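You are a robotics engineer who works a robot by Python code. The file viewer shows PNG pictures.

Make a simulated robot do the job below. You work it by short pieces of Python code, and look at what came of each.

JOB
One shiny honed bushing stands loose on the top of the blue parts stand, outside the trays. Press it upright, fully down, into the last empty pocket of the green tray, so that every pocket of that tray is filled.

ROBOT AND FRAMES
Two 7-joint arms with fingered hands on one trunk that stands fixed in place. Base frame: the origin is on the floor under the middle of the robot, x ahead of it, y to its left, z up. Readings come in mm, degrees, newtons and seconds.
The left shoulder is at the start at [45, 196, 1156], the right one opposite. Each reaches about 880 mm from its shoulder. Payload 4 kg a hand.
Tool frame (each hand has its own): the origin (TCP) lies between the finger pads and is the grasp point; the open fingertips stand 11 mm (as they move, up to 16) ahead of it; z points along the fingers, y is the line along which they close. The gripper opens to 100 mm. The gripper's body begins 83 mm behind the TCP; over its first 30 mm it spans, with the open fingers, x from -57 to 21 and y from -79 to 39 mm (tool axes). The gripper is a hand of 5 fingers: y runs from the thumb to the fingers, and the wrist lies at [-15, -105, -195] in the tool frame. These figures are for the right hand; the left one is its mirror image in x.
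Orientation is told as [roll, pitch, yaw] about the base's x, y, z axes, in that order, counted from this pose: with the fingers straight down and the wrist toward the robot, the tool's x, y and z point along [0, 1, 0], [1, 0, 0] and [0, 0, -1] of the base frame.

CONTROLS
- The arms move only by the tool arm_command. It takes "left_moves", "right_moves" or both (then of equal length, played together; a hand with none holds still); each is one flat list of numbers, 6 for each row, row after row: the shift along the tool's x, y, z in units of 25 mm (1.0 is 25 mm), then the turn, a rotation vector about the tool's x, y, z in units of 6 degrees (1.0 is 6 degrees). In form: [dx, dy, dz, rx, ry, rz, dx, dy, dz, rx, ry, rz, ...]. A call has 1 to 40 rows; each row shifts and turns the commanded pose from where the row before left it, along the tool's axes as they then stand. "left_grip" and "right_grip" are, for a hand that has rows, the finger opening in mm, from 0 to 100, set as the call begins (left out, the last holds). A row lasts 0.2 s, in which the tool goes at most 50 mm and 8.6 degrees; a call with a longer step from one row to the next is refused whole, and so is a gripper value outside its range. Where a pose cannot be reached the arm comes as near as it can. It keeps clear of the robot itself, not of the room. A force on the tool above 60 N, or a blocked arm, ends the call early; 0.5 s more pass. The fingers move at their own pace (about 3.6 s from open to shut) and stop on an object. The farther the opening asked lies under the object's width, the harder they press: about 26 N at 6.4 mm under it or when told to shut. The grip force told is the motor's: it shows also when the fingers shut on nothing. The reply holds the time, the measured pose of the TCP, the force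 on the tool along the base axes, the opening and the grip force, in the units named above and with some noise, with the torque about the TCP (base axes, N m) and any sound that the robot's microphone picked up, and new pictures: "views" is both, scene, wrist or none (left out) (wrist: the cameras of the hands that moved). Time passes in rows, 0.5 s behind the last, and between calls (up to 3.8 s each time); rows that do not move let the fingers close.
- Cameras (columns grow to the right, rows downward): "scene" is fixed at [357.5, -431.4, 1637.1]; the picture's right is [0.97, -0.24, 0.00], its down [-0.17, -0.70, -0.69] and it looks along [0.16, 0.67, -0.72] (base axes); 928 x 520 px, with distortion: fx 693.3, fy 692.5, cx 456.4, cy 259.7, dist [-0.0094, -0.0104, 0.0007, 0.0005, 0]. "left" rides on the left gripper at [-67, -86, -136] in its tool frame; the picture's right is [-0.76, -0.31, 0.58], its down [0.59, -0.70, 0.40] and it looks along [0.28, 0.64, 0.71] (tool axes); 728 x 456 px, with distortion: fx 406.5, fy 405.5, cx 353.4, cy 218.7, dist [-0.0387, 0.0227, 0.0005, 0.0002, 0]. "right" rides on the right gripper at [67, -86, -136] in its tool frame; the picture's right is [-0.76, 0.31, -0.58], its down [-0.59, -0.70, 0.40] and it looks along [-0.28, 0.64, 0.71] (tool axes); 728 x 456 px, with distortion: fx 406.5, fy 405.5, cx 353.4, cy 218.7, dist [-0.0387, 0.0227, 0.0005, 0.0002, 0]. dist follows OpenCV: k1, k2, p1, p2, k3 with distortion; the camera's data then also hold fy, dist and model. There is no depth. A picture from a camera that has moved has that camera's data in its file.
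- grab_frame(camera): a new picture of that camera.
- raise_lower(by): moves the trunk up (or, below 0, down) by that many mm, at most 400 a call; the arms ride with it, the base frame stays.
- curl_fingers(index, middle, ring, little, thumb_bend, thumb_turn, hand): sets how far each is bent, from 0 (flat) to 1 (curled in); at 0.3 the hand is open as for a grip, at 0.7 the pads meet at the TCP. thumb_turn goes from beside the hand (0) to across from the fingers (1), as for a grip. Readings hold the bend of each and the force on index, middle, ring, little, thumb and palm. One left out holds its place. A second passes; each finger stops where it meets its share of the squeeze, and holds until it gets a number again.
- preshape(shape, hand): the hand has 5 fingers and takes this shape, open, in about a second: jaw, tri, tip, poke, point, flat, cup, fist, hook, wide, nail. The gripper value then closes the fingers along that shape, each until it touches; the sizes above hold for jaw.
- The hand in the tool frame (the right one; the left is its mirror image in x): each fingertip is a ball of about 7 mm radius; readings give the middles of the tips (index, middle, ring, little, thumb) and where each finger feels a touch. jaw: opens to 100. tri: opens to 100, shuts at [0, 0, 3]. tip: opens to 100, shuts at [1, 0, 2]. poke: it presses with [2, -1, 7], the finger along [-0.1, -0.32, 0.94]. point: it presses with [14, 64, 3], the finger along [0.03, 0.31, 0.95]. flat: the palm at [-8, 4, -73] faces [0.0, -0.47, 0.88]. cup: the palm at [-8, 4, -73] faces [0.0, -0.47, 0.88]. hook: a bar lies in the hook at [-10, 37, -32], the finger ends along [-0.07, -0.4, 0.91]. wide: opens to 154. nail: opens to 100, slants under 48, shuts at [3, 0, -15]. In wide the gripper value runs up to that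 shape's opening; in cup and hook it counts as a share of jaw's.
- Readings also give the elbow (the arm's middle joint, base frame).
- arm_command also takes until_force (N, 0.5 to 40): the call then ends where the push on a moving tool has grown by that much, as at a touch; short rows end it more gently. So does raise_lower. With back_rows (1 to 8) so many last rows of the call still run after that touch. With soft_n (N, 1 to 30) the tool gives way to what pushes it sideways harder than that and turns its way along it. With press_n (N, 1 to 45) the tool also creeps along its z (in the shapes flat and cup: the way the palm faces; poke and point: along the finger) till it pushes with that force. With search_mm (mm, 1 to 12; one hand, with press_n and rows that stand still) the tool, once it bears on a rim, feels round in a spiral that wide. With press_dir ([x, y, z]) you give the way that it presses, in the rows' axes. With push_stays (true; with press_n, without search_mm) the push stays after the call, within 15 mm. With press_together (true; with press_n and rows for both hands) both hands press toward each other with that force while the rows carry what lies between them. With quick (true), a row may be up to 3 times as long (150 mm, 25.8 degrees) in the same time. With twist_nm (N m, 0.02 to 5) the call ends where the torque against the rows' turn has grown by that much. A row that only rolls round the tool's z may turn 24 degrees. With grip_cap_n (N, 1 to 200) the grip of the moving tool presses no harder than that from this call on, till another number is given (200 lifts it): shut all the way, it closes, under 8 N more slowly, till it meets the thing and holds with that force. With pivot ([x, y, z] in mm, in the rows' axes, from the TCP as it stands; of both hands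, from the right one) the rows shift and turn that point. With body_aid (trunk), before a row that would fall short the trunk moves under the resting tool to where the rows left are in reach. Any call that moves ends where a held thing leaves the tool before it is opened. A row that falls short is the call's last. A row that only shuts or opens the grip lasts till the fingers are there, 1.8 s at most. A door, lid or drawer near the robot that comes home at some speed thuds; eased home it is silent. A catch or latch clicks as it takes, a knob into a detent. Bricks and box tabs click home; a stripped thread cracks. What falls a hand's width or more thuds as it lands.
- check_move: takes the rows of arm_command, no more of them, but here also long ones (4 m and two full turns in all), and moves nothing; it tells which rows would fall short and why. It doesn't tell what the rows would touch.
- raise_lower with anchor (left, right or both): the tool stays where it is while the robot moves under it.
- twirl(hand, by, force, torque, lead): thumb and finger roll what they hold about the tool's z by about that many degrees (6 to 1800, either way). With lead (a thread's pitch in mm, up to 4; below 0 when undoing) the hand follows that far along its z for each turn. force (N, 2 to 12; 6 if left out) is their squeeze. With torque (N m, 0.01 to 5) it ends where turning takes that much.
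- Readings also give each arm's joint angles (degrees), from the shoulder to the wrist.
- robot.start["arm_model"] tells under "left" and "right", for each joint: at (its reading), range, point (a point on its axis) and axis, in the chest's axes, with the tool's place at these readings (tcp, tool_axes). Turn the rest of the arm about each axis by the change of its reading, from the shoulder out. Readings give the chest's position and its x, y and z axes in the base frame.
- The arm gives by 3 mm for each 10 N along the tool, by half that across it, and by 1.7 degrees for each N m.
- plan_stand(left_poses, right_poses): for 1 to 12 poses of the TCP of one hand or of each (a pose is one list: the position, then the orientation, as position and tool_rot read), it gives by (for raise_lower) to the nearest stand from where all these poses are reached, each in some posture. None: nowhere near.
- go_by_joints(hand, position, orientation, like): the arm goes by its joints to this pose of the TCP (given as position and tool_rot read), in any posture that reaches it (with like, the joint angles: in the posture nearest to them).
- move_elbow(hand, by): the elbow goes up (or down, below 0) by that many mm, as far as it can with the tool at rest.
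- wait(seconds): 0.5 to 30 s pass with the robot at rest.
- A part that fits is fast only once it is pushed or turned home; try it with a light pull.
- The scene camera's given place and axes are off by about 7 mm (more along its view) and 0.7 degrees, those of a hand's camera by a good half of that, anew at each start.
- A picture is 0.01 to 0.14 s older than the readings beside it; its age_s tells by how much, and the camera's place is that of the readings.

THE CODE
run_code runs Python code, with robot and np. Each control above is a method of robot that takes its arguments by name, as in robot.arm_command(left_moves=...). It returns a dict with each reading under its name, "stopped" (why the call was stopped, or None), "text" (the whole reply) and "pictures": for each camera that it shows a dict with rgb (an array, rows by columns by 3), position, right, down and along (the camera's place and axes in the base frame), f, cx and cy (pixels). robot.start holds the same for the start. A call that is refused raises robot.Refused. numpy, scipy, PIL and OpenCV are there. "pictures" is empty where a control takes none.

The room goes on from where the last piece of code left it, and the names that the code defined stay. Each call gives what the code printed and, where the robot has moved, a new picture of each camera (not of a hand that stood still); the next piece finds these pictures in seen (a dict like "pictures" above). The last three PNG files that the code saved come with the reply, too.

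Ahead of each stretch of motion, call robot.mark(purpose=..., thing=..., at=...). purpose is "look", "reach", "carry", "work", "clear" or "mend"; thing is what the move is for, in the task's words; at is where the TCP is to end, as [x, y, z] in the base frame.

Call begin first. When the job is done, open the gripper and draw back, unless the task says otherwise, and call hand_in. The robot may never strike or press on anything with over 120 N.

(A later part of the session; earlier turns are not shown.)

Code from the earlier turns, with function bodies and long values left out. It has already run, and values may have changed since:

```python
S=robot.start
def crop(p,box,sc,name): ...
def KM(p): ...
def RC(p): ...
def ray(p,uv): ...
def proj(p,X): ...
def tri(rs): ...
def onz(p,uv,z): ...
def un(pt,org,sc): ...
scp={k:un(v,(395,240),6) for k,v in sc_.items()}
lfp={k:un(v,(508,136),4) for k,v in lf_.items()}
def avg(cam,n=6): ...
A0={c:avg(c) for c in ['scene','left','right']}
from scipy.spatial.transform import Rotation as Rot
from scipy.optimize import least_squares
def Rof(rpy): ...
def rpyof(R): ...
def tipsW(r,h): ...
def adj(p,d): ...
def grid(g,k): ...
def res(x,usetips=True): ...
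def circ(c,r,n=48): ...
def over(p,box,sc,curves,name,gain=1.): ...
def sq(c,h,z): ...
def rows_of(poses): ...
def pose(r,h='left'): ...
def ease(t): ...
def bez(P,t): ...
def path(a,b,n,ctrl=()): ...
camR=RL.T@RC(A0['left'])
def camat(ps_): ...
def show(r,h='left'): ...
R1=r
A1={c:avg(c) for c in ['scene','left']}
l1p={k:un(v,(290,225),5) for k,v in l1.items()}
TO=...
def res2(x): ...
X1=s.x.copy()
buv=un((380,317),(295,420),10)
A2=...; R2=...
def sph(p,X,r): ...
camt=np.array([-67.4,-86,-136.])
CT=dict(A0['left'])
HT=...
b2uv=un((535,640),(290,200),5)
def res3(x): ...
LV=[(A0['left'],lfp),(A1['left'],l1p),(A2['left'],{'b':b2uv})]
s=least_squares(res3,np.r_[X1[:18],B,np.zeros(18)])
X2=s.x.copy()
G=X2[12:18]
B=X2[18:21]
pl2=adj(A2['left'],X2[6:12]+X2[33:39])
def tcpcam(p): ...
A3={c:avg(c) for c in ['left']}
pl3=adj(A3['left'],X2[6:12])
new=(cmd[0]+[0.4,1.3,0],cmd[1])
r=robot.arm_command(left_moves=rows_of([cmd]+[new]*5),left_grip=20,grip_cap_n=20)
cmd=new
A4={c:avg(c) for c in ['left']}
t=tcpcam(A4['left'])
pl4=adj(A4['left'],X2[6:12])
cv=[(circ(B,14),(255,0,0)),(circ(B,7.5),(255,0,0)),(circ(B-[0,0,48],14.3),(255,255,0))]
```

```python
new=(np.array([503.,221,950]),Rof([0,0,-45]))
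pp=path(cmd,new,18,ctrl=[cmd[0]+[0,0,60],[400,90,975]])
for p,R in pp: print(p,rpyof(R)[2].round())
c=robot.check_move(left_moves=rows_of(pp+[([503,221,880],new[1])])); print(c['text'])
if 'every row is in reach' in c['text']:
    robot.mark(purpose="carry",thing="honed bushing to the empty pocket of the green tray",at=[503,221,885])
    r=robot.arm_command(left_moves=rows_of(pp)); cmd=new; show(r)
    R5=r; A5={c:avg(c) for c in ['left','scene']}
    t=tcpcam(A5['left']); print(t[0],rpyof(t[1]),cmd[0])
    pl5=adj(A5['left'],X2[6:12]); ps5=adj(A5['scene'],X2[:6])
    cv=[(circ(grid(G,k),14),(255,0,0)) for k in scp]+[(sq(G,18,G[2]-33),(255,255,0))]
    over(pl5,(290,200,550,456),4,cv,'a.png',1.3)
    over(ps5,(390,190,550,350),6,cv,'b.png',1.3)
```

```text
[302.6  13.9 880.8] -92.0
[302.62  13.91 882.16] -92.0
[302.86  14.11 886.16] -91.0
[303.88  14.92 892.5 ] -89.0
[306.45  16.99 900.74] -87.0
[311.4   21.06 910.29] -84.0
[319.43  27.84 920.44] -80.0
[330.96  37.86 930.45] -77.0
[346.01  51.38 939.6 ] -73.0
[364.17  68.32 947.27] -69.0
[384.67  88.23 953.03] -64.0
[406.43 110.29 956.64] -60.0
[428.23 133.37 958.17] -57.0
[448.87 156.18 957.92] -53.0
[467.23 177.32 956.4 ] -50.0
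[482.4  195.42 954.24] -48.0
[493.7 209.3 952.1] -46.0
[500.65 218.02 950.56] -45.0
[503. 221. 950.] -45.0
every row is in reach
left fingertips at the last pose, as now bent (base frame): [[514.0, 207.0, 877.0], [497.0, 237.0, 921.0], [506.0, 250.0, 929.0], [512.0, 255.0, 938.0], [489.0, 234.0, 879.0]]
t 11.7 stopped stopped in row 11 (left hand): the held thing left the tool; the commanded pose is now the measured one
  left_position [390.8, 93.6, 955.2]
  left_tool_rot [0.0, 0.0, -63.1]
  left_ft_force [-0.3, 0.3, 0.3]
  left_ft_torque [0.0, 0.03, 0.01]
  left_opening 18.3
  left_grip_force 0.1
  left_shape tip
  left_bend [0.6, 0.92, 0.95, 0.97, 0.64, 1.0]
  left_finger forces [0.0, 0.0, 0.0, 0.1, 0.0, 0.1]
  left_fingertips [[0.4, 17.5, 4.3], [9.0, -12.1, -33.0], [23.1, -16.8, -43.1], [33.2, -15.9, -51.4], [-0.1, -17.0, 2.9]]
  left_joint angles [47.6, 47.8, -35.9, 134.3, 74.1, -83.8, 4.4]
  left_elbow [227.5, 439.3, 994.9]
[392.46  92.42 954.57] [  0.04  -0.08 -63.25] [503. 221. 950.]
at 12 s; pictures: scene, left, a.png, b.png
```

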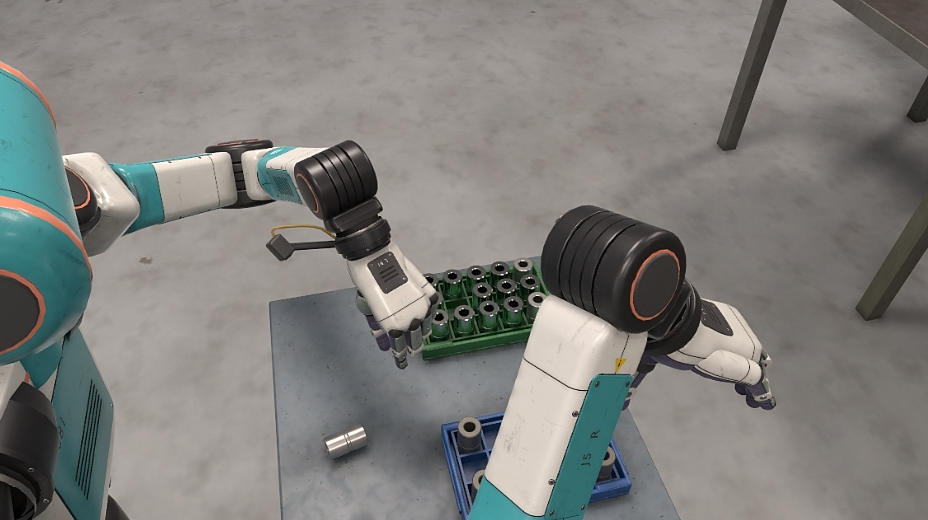

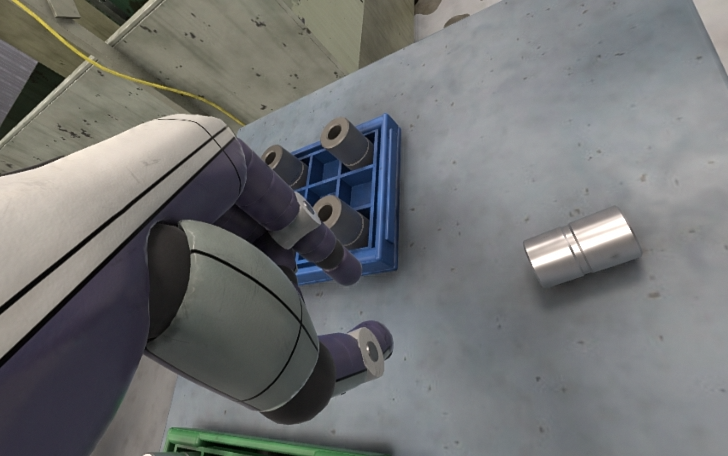

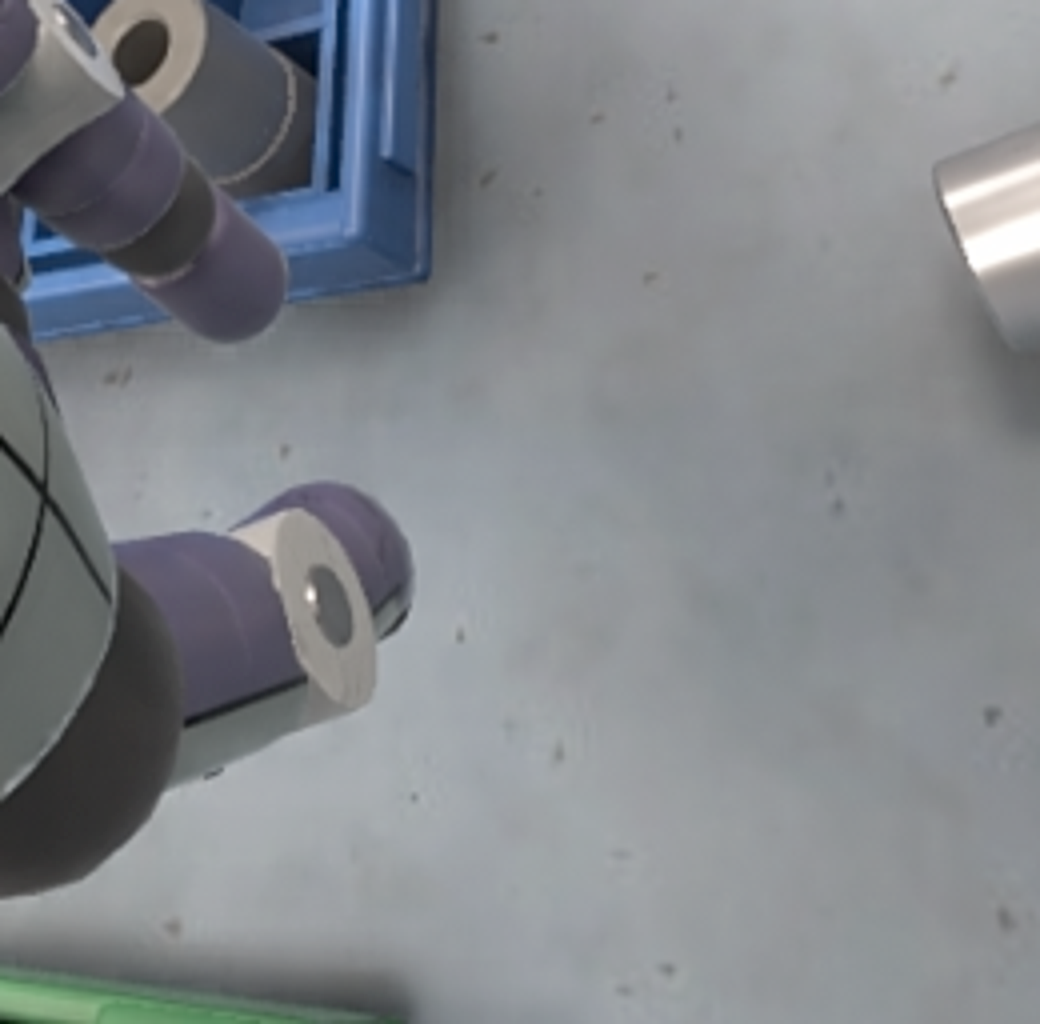

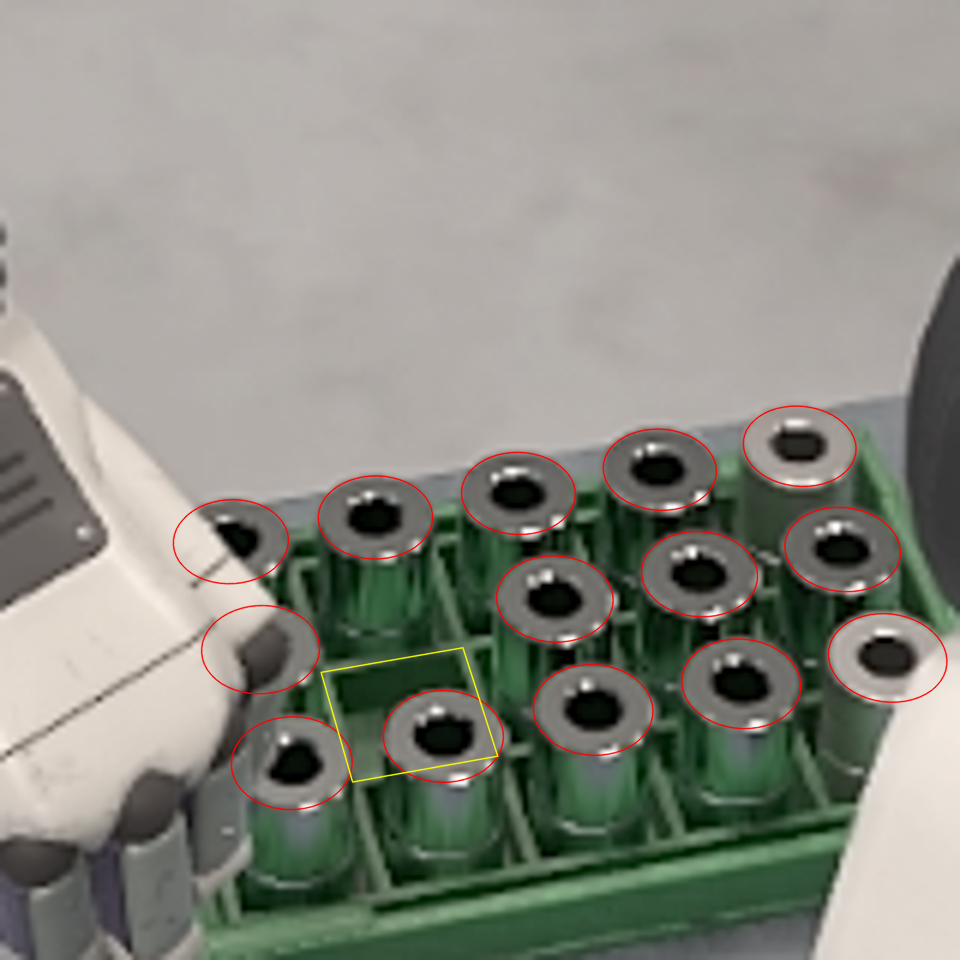

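```python
print(R5['text'])
A6={c:avg(c) for c in ['left','scene']}
pl6=adj(A6['left'],X2[6:12]); ps6=adj(A6['scene'],X2[:6])
print(np.abs(A6['left']['rgb'].astype(int)-A5['left']['rgb'])[190:300,510:660].max())
over(pl6,(505,185,665,305),6,[],'a.png',1.0)
over(ps6,(310,410,385,475),12,[],'b.png',1.0)
print(tri([ray(pl6,(582,247)),ray(ps6,(346,442))]))
```

```text
t: 11.7
left_position: [390.8, 93.6, 955.2]
left_tool_rot: [0.0, 0.0, -63.1]
left_ft_force: [-0.3, 0.3, 0.3]
left_ft_torque: [0.0, 0.03, 0.01]
left_opening: 18.3
left_grip_force: 0.1
left_shape: tip
left_bend: [0.6, 0.92, 0.95, 0.97, 0.64, 1.0]
left_finger forces: [0.0, 0.0, 0.0, 0.1, 0.0, 0.1]
left_fingertips: [[0.4, 17.5, 4.3], [9.0, -12.1, -33.0], [23.1, -16.8, -43.1], [33.2, -15.9, -51.4], [-0.1, -17.0, 2.9]]
left_joint angles: [47.6, 47.8, -35.9, 134.3, 74.1, -83.8, 4.4]
left_elbow: [227.5, 439.3, 994.9]
right_position: [629.3, -123.9, 1109.4]
right_tool_rot: [0.1, 0.0, 0.0]
right_ft_force: [-0.6, -0.6, -0.4]
right_ft_torque: [0.02, 0.03, 0.01]
right_opening: 99.8
right_grip_force: 0.1
right_shape: jaw
right_bend: [0.3, 0.3, 0.3, 0.3, 0.3, 0.98]
right_finger forces: [0.0, 0.0, 0.0, 0.0, 0.0, 0.0]
right_fingertips: [[6.1, 54.7, 0.0], [-11.1, 56.5, 4.0], [-27.8, 57.5, 0.2], [-43.4, 52.7, -21.1], [-0.3, -58.1, 3.3]]
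right_joint angles: [74.8, 16.8, -29.4, 91.4, 31.0, -112.1, 31.0]
right_elbow: [365.1, -281.7, 1065.4]
left joints allow a turn about the tool's z of: [200.0, -30.0]
trunk travel left (down, up): [-355.0, 392.0]
chest position: [25.6, -1.0, 1158.1]
chest axes: [[0.9965, 0.0008, -0.0835], [-0.0008, 1.0, 0.0002], [0.0835, -0.0001, 0.9965]]
stopped in row 11 (left hand): the held thing left the tool; the commanded pose is now the measured one
9
(array([317.57,  43.9 , 850.82]), [np.float64(0.4220295618918296), np.float64(0.4220295618916878)])
at 12 s; pictures: a.png, b.png
```

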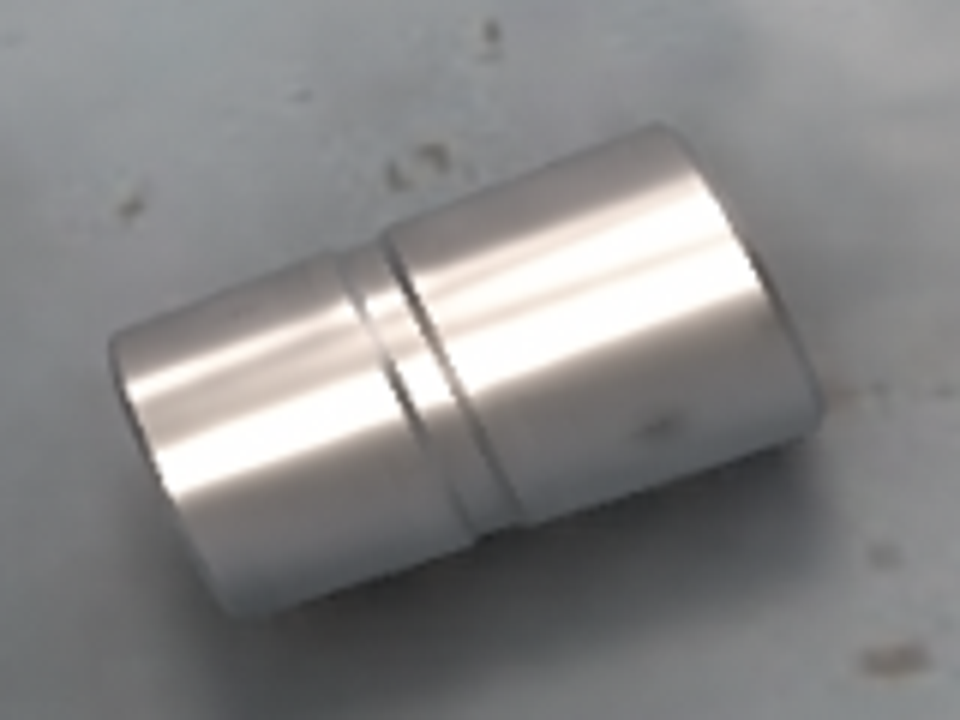

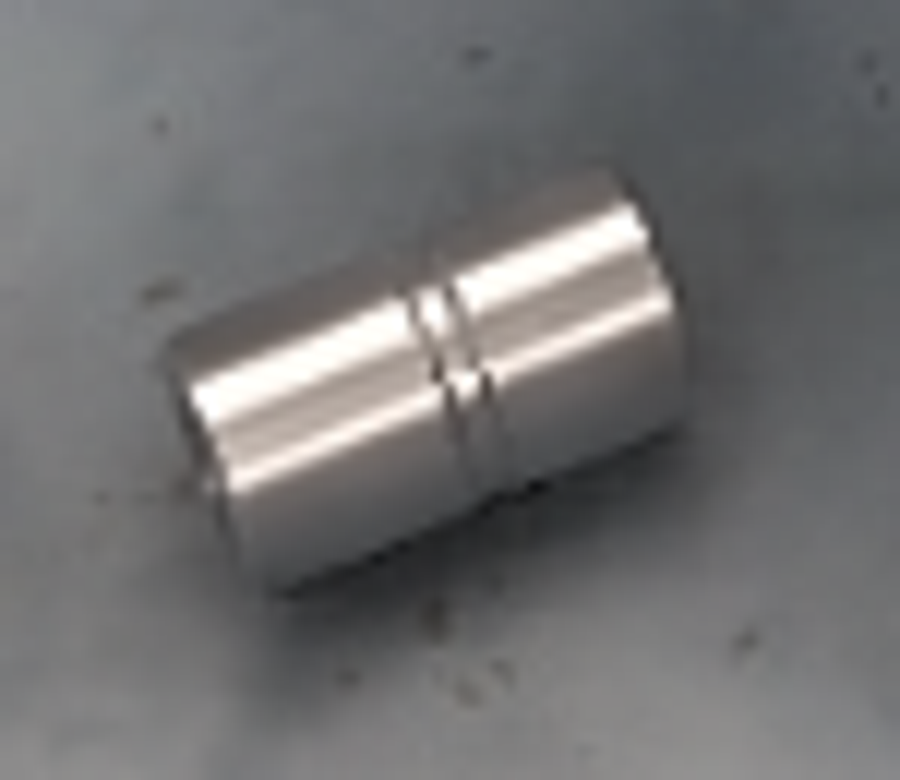

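```python
from scipy.spatial import ConvexHull
def ring(c,a,r,n=96):
    a=np.array(a,float)/np.linalg.norm(a); u=np.cross(a,[0.3,0.2,1.] if abs(a[2])<.8 else [1.,0,0]);u/=np.linalg.norm(u);v=np.cross(a,u)
    t=np.linspace(0,2*np.pi,n+1); return c+r*(np.outer(np.cos(t),u)+np.outer(np.sin(t),v))
def cylpts(c,a,r,L,ch=.9):
    return np.vstack([ring(c+a*s*(L/2-ch),a,r) for s in (1,-1)]+[ring(c+a*s*L/2,a,r-ch) for s in (1,-1)])
def sdist(p,P,uv):
    h=ConvexHull(proj(p,P)); return (uv@h.equations[:,:2].T+h.equations[:,2]).max(1)
oL=un([(150,318),(250,280),(330,251),(420,213),(520,172),(630,128),(700,170),(760,268),(815,375),(780,442),(660,483),(550,520),(430,560),(340,590),(270,614),(200,570),(160,490),(120,400)],(505,185),6)
oS=un([(220,325),(320,285),(500,212),(590,175),(640,215),(680,320),(690,400),(620,452),(520,492),(400,545),(300,588),(232,545),(195,450),(168,375)],(310,410),12)
def f(x):
    a=np.array([np.cos(np.radians(x[3])),np.sin(np.radians(x[3])),0]);P=cylpts(x[:3],a,x[4],x[5])
    return np.r_[sdist(pl6,P,oL),sdist(ps6,P,oS)]
s=least_squares(f,[317,44,853,10,14.3,48],diff_step=1e-4);print(s.x,s.fun)
C=s.x[:3];ang=s.x[3];a=np.array([np.cos(np.radians(ang)),np.sin(np.radians(ang)),0])
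cv=[(ring(C+a*k*s.x[5]/2,a,s.x[4]),(255,0,0)) for k in (1,-1)]
over(pl6,(505,185,665,305),6,cv,'a.png',1.0)
over(ps6,(310,410,385,475),12,cv,'b.png',1.0)
```

```text
[318.65  44.41 852.05  13.51  14.51  49.85] [ 0.32  0.1  -0.3   0.1   0.34  0.44 -0.54 -0.24  0.38  0.1   0.19  0.18
  0.11  0.06  0.12  0.44  0.33  0.67 -0.41 -0.53 -0.67 -0.7  -0.77 -0.92
 -1.85 -0.29 -0.5  -0.37 -0.35  0.24  0.31  0.52]
at 12 s; pictures: a.png, b.png
```

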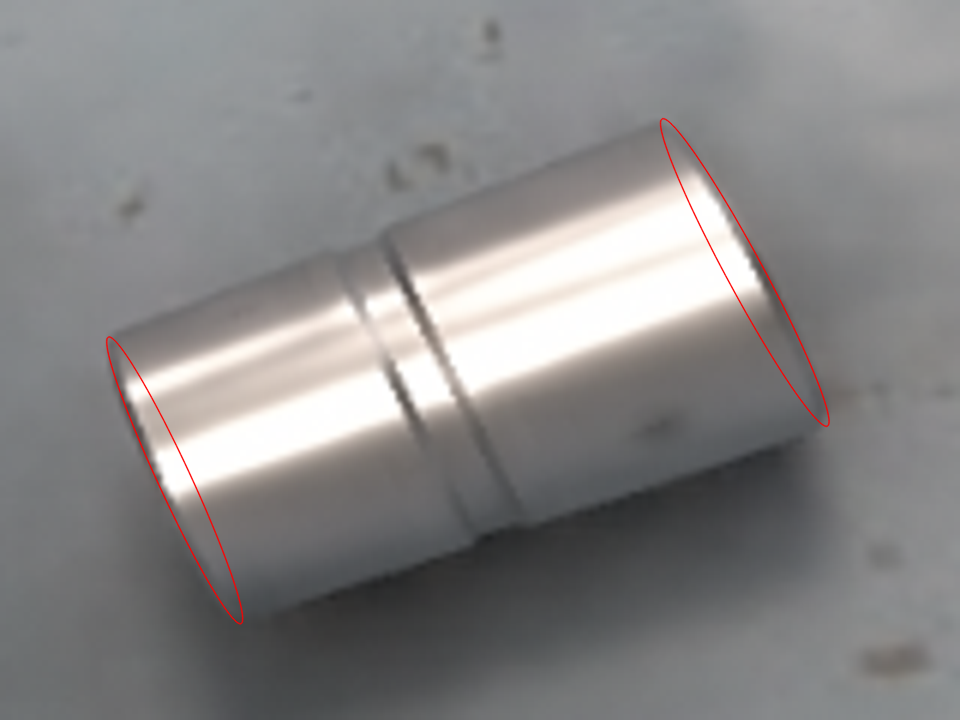

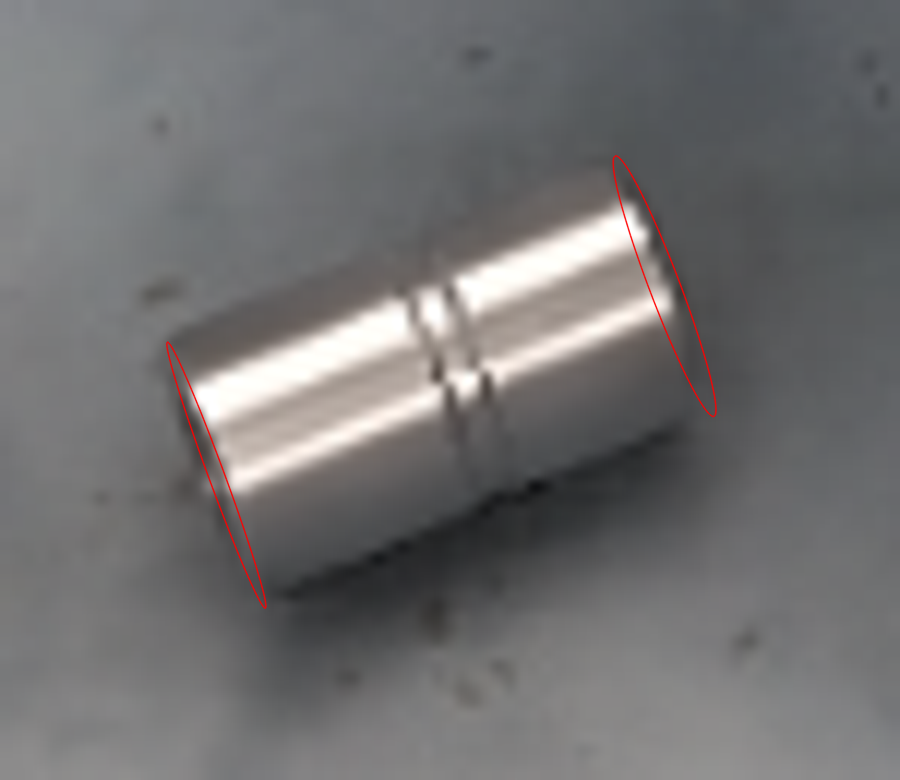

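```python
C=np.array([318.4,45,853.5])
def Ry(d): return Rot.from_euler('y',d,degrees=True).as_matrix()
def P6(p): return [float(v) for v in list(p[0])+list(rpyof(p[1]))]
for th in [30,35,40,45]:
    Rg=Rof([0,0,ang-90])@Ry(th); Rs=Rof([0,0,-45])@Ry(th-90)
    g_=C-4*a-Rg@[0,0,3]
    poses=[(g_+[0,0,40],Rg),(g_,Rg),([370,60,872],Rs),([370,60,910],Rof([0,0,-45])),([370,60,880],Rof([0,0,-45])),([390,90,950],Rof([0,0,-45])),([503,221,880],Rof([0,0,-45]))]
    print(th,Rg[:,2],Rs[:,2],robot.plan_stand(left_poses=[P6(p) for p in poses])['text'], g_+Rg@[15,-105,-195], g_+Rg@camt, np.array([370,60,872])+Rs@[15,-105,-195])
```

```text
30 [ 0.49  0.12 -0.87] [-0.61 -0.61 -0.5 ] by: 100.0 [ 206.35  126.07 1032.47] [170.09  97.82 940.18] [420.47 258.96 956.51]
35 [ 0.56  0.13 -0.82] [-0.58 -0.58 -0.57] by: 200.0 [ 191.5  122.5 1024.3] [163.22  96.16 928.7 ] [414.79 253.28 971.56]
40 [ 0.63  0.15 -0.77] [-0.54 -0.54 -0.64] by: 200.0 [ 177.4   119.11 1014.82] [157.34  94.75 916.66] [408.2  246.69 985.85]
45 [ 0.69  0.17 -0.71] [-0.5  -0.5  -0.71] by: 100.0 [ 164.16  115.93 1004.11] [152.51  93.59 904.13] [400.75 239.25 999.28]
at 12 s; pictures: scene
```

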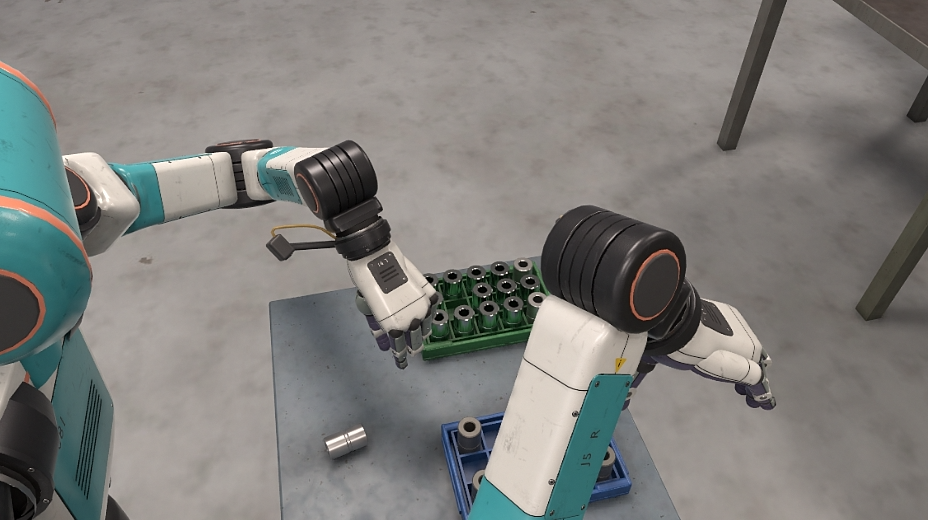

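```python
AM=S['arm_model']['left']
cp=np.array(R5['chest position']);cR=np.array(R5['chest axes']).T
def fk(q,up=0):
    R=np.eye(3);t=np.zeros(3);pts=[]
    for i in range(7):
        p=np.array(AM['point'][i]);ax=np.array(AM['axis'][i]);Ri=Rot.from_rotvec(ax/np.linalg.norm(ax)*np.radians(q[i]-AM['at'][i])).as_matrix()
        pts.append(R@p+t); t=t+R@(p-Ri@p);R=R@Ri
    W=lambda x: cp+[0,0,up]+cR@x
    return W(R@np.array(AM['tcp'])+t),cR@R@np.array(AM['tool_axes']).T,[W(x) for x in pts]
print(fk(R5['left_joint angles'])[0],rpyof(fk(R5['left_joint angles'])[1]))
def ik(P,q0,up):
    def f(q):
        p,R,_=fk(q,up); return np.r_[p-P[0],np.degrees(Rot.from_matrix(R.T@P[1]).as_rotvec())*3,(q-q0)*.02]
    return least_squares(f,q0).x
for th in [35,40]:
  Rg=Rof([0,0,ang-90])@Ry(th); Rs=Rof([0,0,-45])@Ry(th-90); g_=C-4*a-Rg@[0,0,3]
  for up in [130,170,200]:
    q=np.array(R5['left_joint angles']);print(th,up)
    for P in [pose(R5),(g_+[0,0,35],Rg),(g_,Rg),([350,55,905],Rof([0,0,-60])),([370,60,872],Rs),([370,60,880],Rof([0,0,-45])),([390,90,950],Rof([0,0,-45])),([503,221,880],Rof([0,0,-45]))]:
        q=ik(P,q,up); print('  ',q.round(),fk(q,up)[2][3].round())
```

```text
[392.2   91.65 955.62] [  0.03   0.01 -63.18]
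35 130
   [ 31.  50. -43. 129.  60. -68.  -5.] [ 171.  444. 1085.]
   [  8.  44. -58. 141.  -2. -60. -13.] [  74.  416. 1024.]
   [  6.  44. -59. 135.  -5. -54. -12.] [  64.  414. 1022.]
   [ 20.  43. -44. 132.  43. -69.   0.] [ 137.  413. 1036.]
   [ 13.  30. -23.  95.  92. -73. -13.] [115. 359. 992.]
   [  6.  29. -30. 129.  28. -75.  -1.] [ 79. 347. 979.]
   [ 14.  32. -24. 134.  39. -85.   1.] [119. 366. 997.]
   [ 18.  36. -15. 102.  55. -71. -26.] [ 138.  392. 1020.]
35 170
   [ 28.  49. -45. 125.  57. -63.  -8.] [ 159.  441. 1115.]
   [  3.  43. -56. 134.  -5. -53. -15.] [  52.  409. 1057.]
   [  1.  41. -56. 128.  -8. -47. -14.] [  44.  403. 1052.]
   [ 16.  41. -45. 127.  40. -64.  -4.] [ 120.  406. 1065.]
   [ 12.  27. -23.  88.  91. -73. -19.] [ 114.  343. 1023.]
   [  2.  25. -28. 124.  26. -70.  -7.] [  54.  327. 1009.]
   [  8.  28. -22. 130.  35. -81.  -5.] [  90.  348. 1022.]
   [ 16.  33. -13.  98.  53. -68. -32.] [ 130.  374. 1045.]
35 200
   [ 26.  49. -47. 122.  55. -60. -10.] [ 152.  438. 1137.]
   [ -0.  41. -54. 129.  -6. -47. -17.] [  37.  400. 1080.]
   [ -2.  39. -54. 123.  -9. -42. -16.] [  31.  393. 1075.]
   [ 14.  40. -45. 122.  39. -60.  -7.] [ 108.  399. 1086.]
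   [ 12.  25. -22.  82.  90. -73. -24.] [ 115.  329. 1047.]
   [ -1.  22. -26. 119.  25. -67. -13.] [  37.  309. 1032.]
   [  4.  25. -21. 126.  32. -77. -10.] [  70.  332. 1042.]
   [ 15.  29. -12.  93.  52. -66. -36.] [ 126.  358. 1064.]
40 130
   [ 31.  50. -43. 129.  60. -68.  -5.] [ 171.  444. 1085.]
   [  5.  44. -59. 140. -10. -58. -13.] [  60.  414. 1021.]
   [  3.  43. -59. 135. -14. -52. -12.] [  50.  411. 1018.]
   [ 20.  42. -44. 132.  43. -69.  -0.] [ 136.  411. 1034.]
   [ 13.  32. -24.  99.  88. -70. -11.] [114. 368. 997.]
   [  7.  30. -31. 129.  28. -75.   1.] [ 83. 352. 983.]
   [ 15.  33. -25. 134.  39. -84.   2.] [ 122.  372. 1001.]
   [ 18.  37. -16. 102.  56. -70. -25.] [ 139.  398. 1024.]
40 170
   [ 28.  49. -45. 125.  57. -63.  -8.] [ 159.  441. 1115.]
   [ -1.  42. -56. 134. -13. -50. -15.] [  36.  405. 1053.]
   [ -2.  40. -56. 127. -16. -45. -13.] [  29.  398. 1049.]
   [ 16.  41. -44. 127.  40. -64.  -5.] [ 118.  404. 1063.]
   [ 12.  29. -24.  92.  88. -70. -18.] [ 110.  351. 1027.]
   [  2.  26. -29. 124.  26. -70.  -6.] [  57.  333. 1011.]
   [  9.  30. -23. 130.  35. -80.  -4.] [  93.  355. 1025.]
   [ 16.  34. -15.  98.  54. -67. -31.] [ 131.  379. 1048.]
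40 200
   [ 26.  49. -47. 122.  55. -60. -10.] [ 152.  438. 1137.]
   [ -4.  39. -53. 128. -14. -45. -17.] [  19.  394. 1077.]
   [ -5.  38. -53. 122. -17. -39. -16.] [  12.  385. 1071.]
   [ 12.  39. -43. 122.  39. -61.  -8.] [ 104.  395. 1083.]
   [ 12.  26. -23.  87.  87. -70. -23.] [ 110.  337. 1049.]
   [ -1.  23. -27. 119.  25. -66. -11.] [  40.  315. 1034.]
   [  5.  26. -22. 126.  33. -77.  -9.] [  72.  338. 1045.]
   [ 15.  30. -13.  93.  52. -65. -35.] [ 126.  363. 1067.]
at 12 s; pictures: none, as the robot has not moved
```

```python
th=37
Rg=Rof([0,0,ang-90])@Ry(th); Rs=Rof([0,0,-45])@Ry(th-90); g_=C-4*a-Rg@[0,0,3]
robot.mark(purpose="mend",thing="fallen honed bushing",at=[float(v) for v in g_.round()])
r=robot.raise_lower(by=170,anchor='both'); print(r['text'])
r=robot.preshape(shape='tri',hand='left'); show(r)
cmd=pose(r)
new=(g_+[0,0,32],Rg)
pp=path(cmd,new,11)
print(robot.check_move(left_moves=rows_of(pp+[(g_,Rg)]+path((g_,Rg),([370,60,878],Rs),20,ctrl=[g_+[0,0,45],[370,60,905]])[1:]))['text'])
```

```text
t: 14.7
left_position: [391.6, 92.8, 953.5]
left_tool_rot: [0.0, 0.1, -63.1]
left_ft_force: [0.6, -0.6, 0.9]
left_ft_torque: [0.01, 0.03, 0.0]
left_opening: 18.9
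left_grip_force: 0.1
left_shape: tip
left_bend: [0.6, 0.91, 0.94, 0.96, 0.63, 1.0]
left_finger forces: [0.1, 0.0, 0.0, 0.0, 0.1, 0.0]
left_fingertips: [[0.4, 17.5, 4.3], [9.0, -12.1, -33.0], [23.4, -17.9, -41.2], [33.9, -15.8, -49.3], [-0.3, -17.7, 3.1]]
left_joint angles: [26.7, 47.2, -45.4, 121.2, 58.0, -63.7, -10.2]
left_elbow: [152.6, 433.4, 1112.8]
right_position: [630.5, -122.4, 1108.4]
right_tool_rot: [0.1, 0.0, 0.1]
right_ft_force: [0.5, -0.2, 0.3]
right_ft_torque: [-0.02, 0.03, 0.03]
right_opening: 99.8
right_grip_force: 0.0
right_shape: jaw
right_bend: [0.3, 0.3, 0.3, 0.3, 0.3, 0.98]
right_finger forces: [0.0, 0.0, 0.0, 0.0, 0.1, 0.0]
right_fingertips: [[6.1, 54.7, 0.0], [-11.1, 56.5, 4.0], [-27.8, 57.5, 0.2], [-43.4, 52.7, -21.1], [-0.3, -58.1, 3.3]]
right_joint angles: [53.0, 19.8, -34.0, 91.6, 24.8, -93.3, 32.3]
right_elbow: [296.0, -296.6, 1145.9]
trunk travel left (down, up): [-525.0, 222.0]
chest position: [5.4, -0.8, 1327.1]
chest axes: [[0.9999, -0.0009, -0.0154], [0.0009, 1.0, -0.0001], [0.0154, 0.0001, 0.9999]]
t 15.6 stopped None
  left_position [392.1, 93.0, 953.9]
  left_tool_rot [0.0, 0.1, -63.1]
  left_ft_force [0.0, 0.7, 0.9]
  left_ft_torque [-0.01, -0.01, -0.03]
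  left_opening 98.1
  left_grip_force 0.0
  left_shape tri
  left_bend [0.3, 0.33, 0.94, 0.96, 0.3, 0.99]
  left_finger forces [0.1, 0.0, 0.0, 0.0, 0.0, 0.1]
  left_fingertips [[-8.2, 54.9, 0.0], [9.0, 52.8, 3.4], [23.4, -17.9, -41.2], [33.9, -15.8, -49.3], [0.8, -56.4, 2.7]]
  left_joint angles [26.7, 47.3, -45.4, 121.2, 58.1, -63.7, -10.3]
  left_elbow [152.1, 435.9, 1113.9]
every row is in reach
left fingertips at the last pose, as now bent (base frame): [[405.0, 18.0, 886.0], [409.0, 24.0, 870.0], [391.0, 105.0, 886.0], [401.0, 113.0, 882.0], [328.0, 99.0, 878.0]]
at 16 s; pictures: scene, left
```

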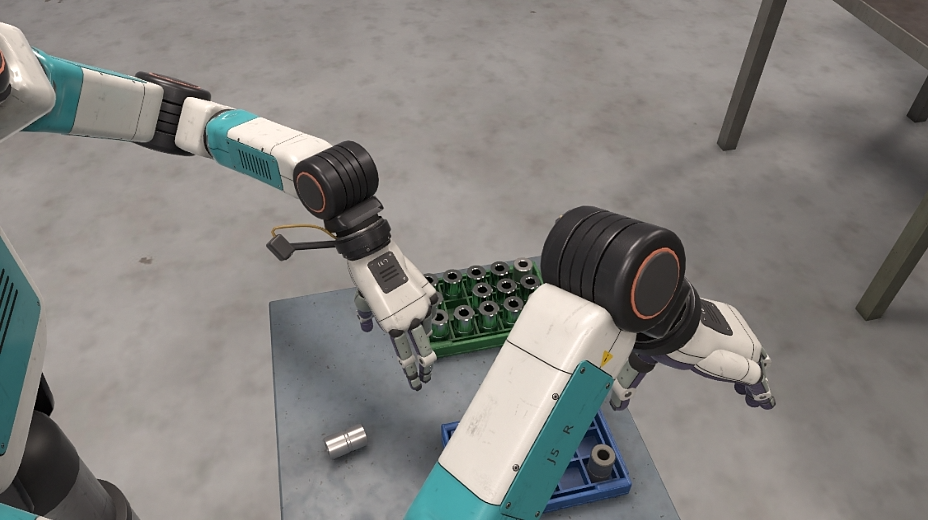

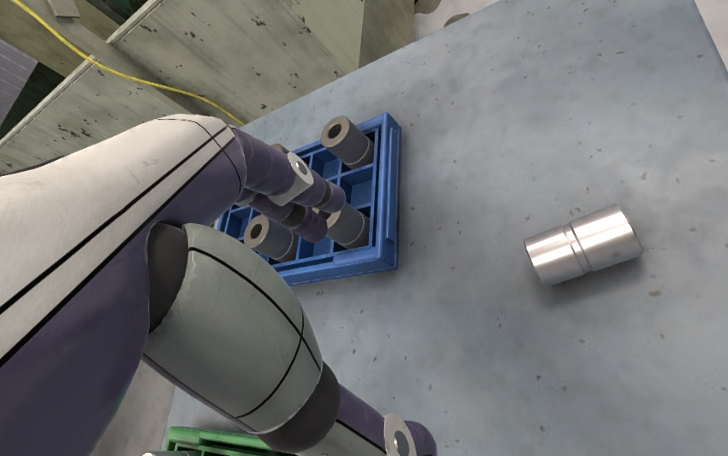

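```python
pp=path(cmd,new,10,ctrl=[new[0]+[12,8,35]])
r=robot.arm_command(left_moves=rows_of(pp),left_grip=50); cmd=new; show(r)
def look(r,cvf=None,boxL=(290,200,490,400),boxS=(260,380,400,500),n=5):
    global PL,PS
    PLraw=avg('left',n); PL=adj(PLraw,X2[6:12]); PS=adj(avg('scene',n),X2[:6])
    t=tcpcam(PLraw); print('camTCP',t[0],rpyof(t[1]),'cmd',cmd[0],rpyof(cmd[1]))
    tips=t[0]+np.array(r['left_fingertips'])@t[1].T
    for p,box,nm in [(PL,boxL,'a.png'),(PS,boxS,'b.png')]:
        cv=list(cvf or [])+[(sph(p,x,7),(0,255,0)) for x in tips[[0,1,4]]]
        over(p,box,int(1000/max(box[2]-box[0],box[3]-box[1])),cv,nm,1.3)
    return t
cvC=[(ring(C+a*k*24.5,a,14.3),(255,0,0)) for k in (1,-1)]
T=look(r,cvC)
```

```text
t 18.1 stopped None
  left_position [312.5, 44.6, 889.5]
  left_tool_rot [37.1, 0.0, -76.6]
  left_ft_force [0.3, 0.2, 0.6]
  left_ft_torque [0.01, -0.01, 0.0]
  left_opening 50.0
  left_grip_force 0.0
  left_shape tri
  left_bend [0.5, 0.5, 0.94, 0.96, 0.51, 1.0]
  left_finger forces [0.1, 0.0, 0.0, 0.0, 0.1, 0.1]
  left_fingertips [[-8.8, 31.7, 4.2], [8.3, 32.2, 3.4], [23.4, -17.9, -41.2], [33.3, -16.0, -49.0], [-0.3, -32.9, 2.2]]
  left_joint angles [3.6, 42.9, -59.1, 131.8, -6.3, -51.4, -12.3]
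  left_elbow [56.5, 411.1, 1061.4]
camTCP [312.69  43.26 888.98] [ 37.14  -0.06 -76.71] cmd [312.76  43.64 887.9 ] [ 37.     0.   -76.49]
at 18 s; pictures: scene, left, a.png, b.png
```

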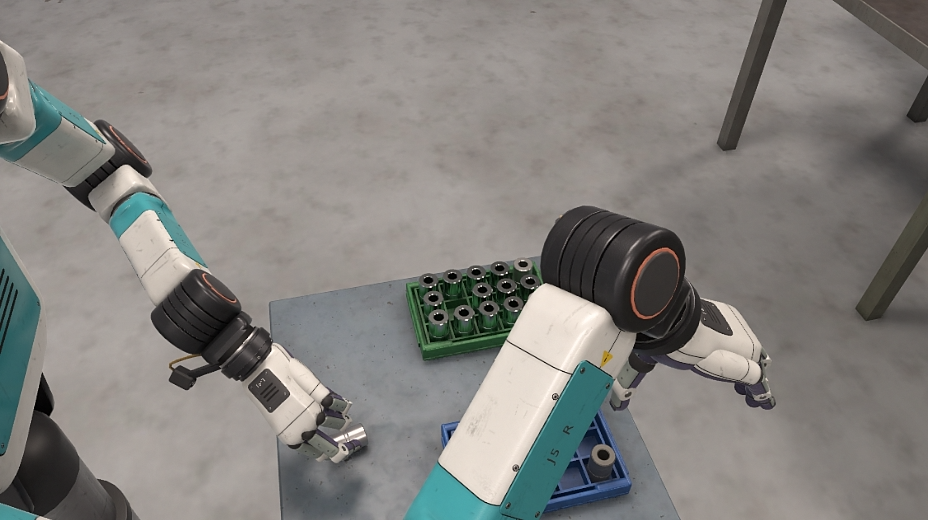

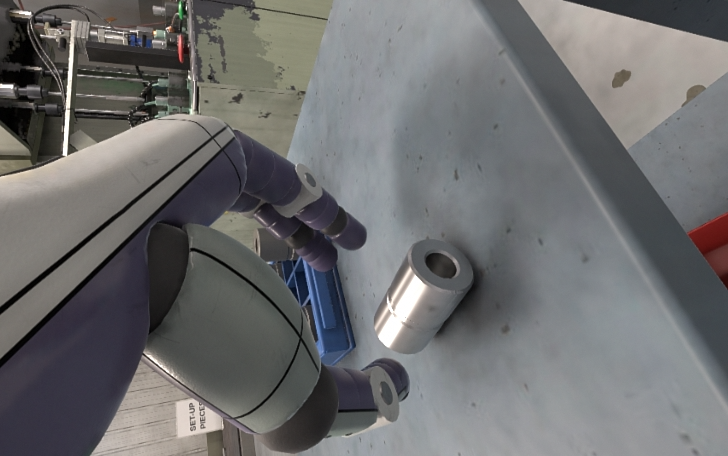

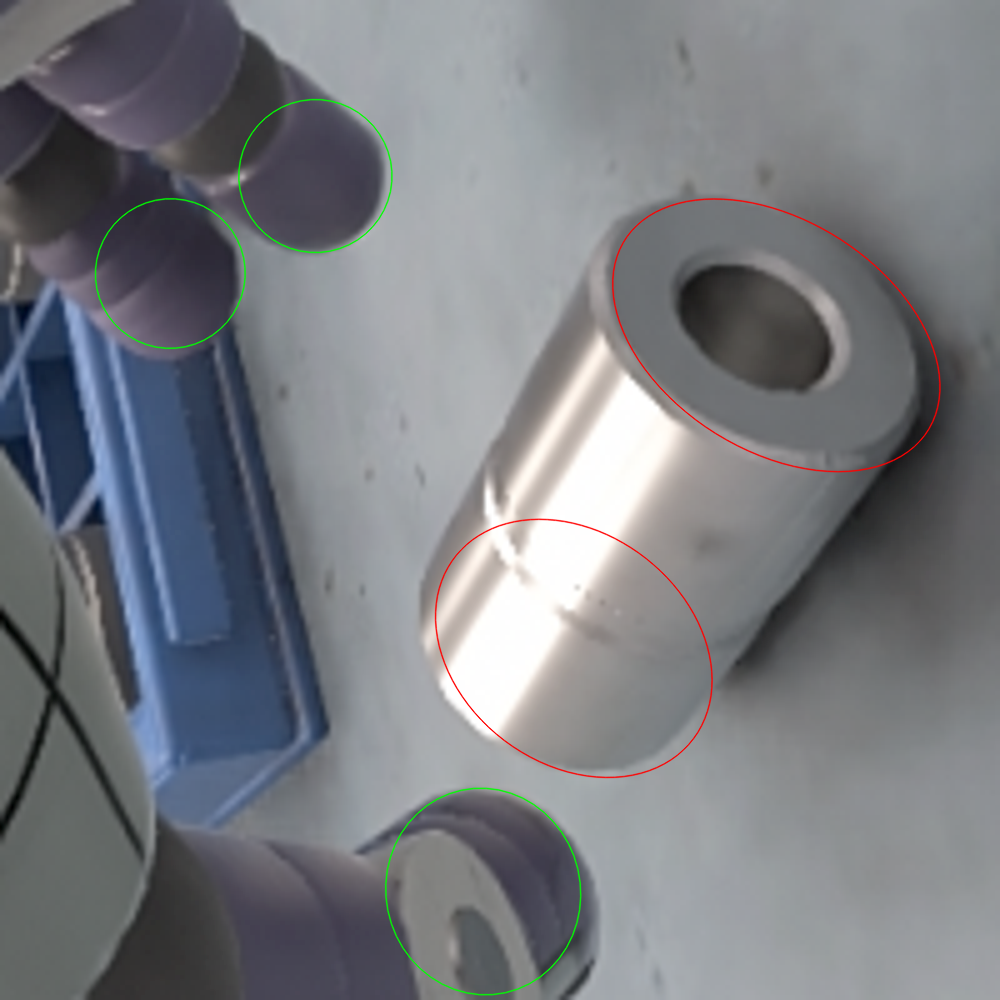

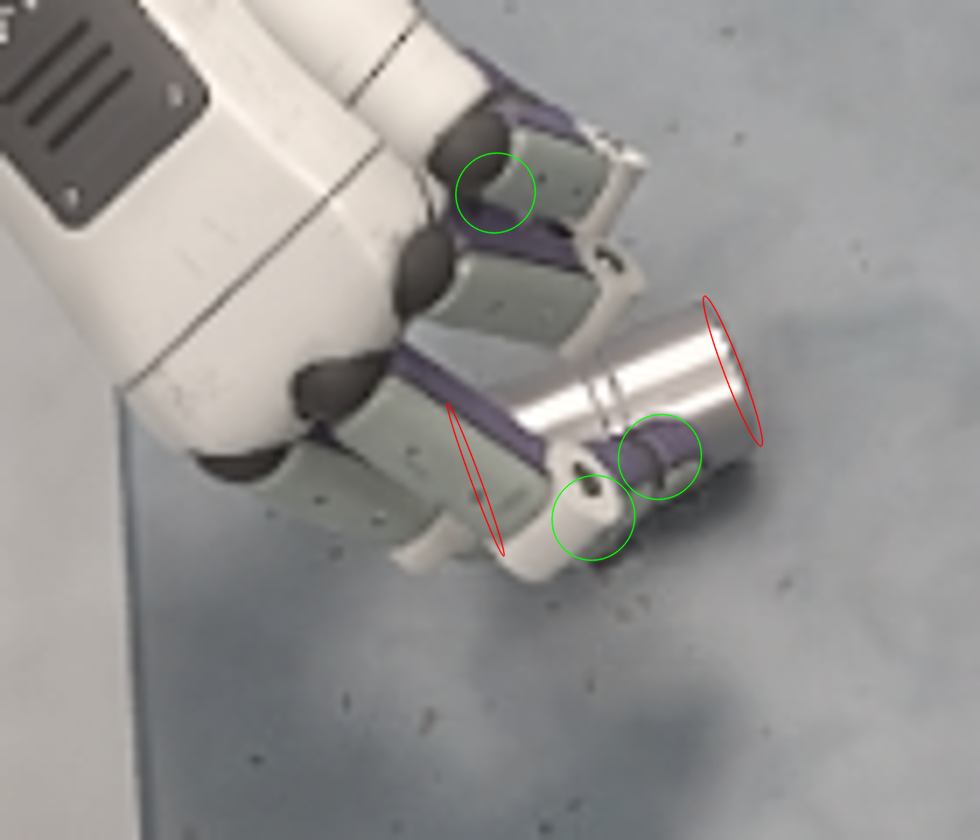

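```python
new=(cmd[0]+[0.5,0.2,-31.7],cmd[1])
r=robot.arm_command(left_moves=rows_of(path(cmd,new,8)),left_grip=40,until_force=3); cmd=new; show(r)
C=np.array([318.6,44.8,854.7]); cvC=[(ring(C+a*k*24,a,14.3),(255,0,0)) for k in (1,-1)]
T=look(r,cvC); print(T[1].T@(C-T[0]))
```

```text
t 20.1 stopped None
  left_position [314.0, 42.9, 856.4]
  left_tool_rot [37.1, 0.0, -76.6]
  left_ft_force [-0.4, 0.6, 0.8]
  left_ft_torque [0.01, -0.01, 0.0]
  left_opening 40.1
  left_grip_force 0.1
  left_shape tri
  left_bend [0.53, 0.54, 0.94, 0.96, 0.54, 1.0]
  left_finger forces [0.5, 0.0, 0.0, 0.0, 0.0, 0.0]
  left_fingertips [[-9.2, 27.5, 3.9], [9.6, 27.6, 2.5], [23.4, -17.9, -41.2], [33.3, -16.0, -49.0], [0.1, -28.0, 2.7]]
  left_touch [[-12.9, 30.9, 10.9], None, None, None, None]
  left_joint angles [2.0, 41.7, -59.3, 126.2, -8.8, -46.3, -11.5]
  left_elbow [46.8, 405.1, 1052.2]
camTCP [313.03  42.83 856.11] [ 37.22   0.03 -76.84] cmd [313.26  43.84 856.2 ] [ 37.     0.   -76.49]
[ 3.82 -0.65  4.67]
at 20 s; pictures: scene, left, a.png, b.png
```

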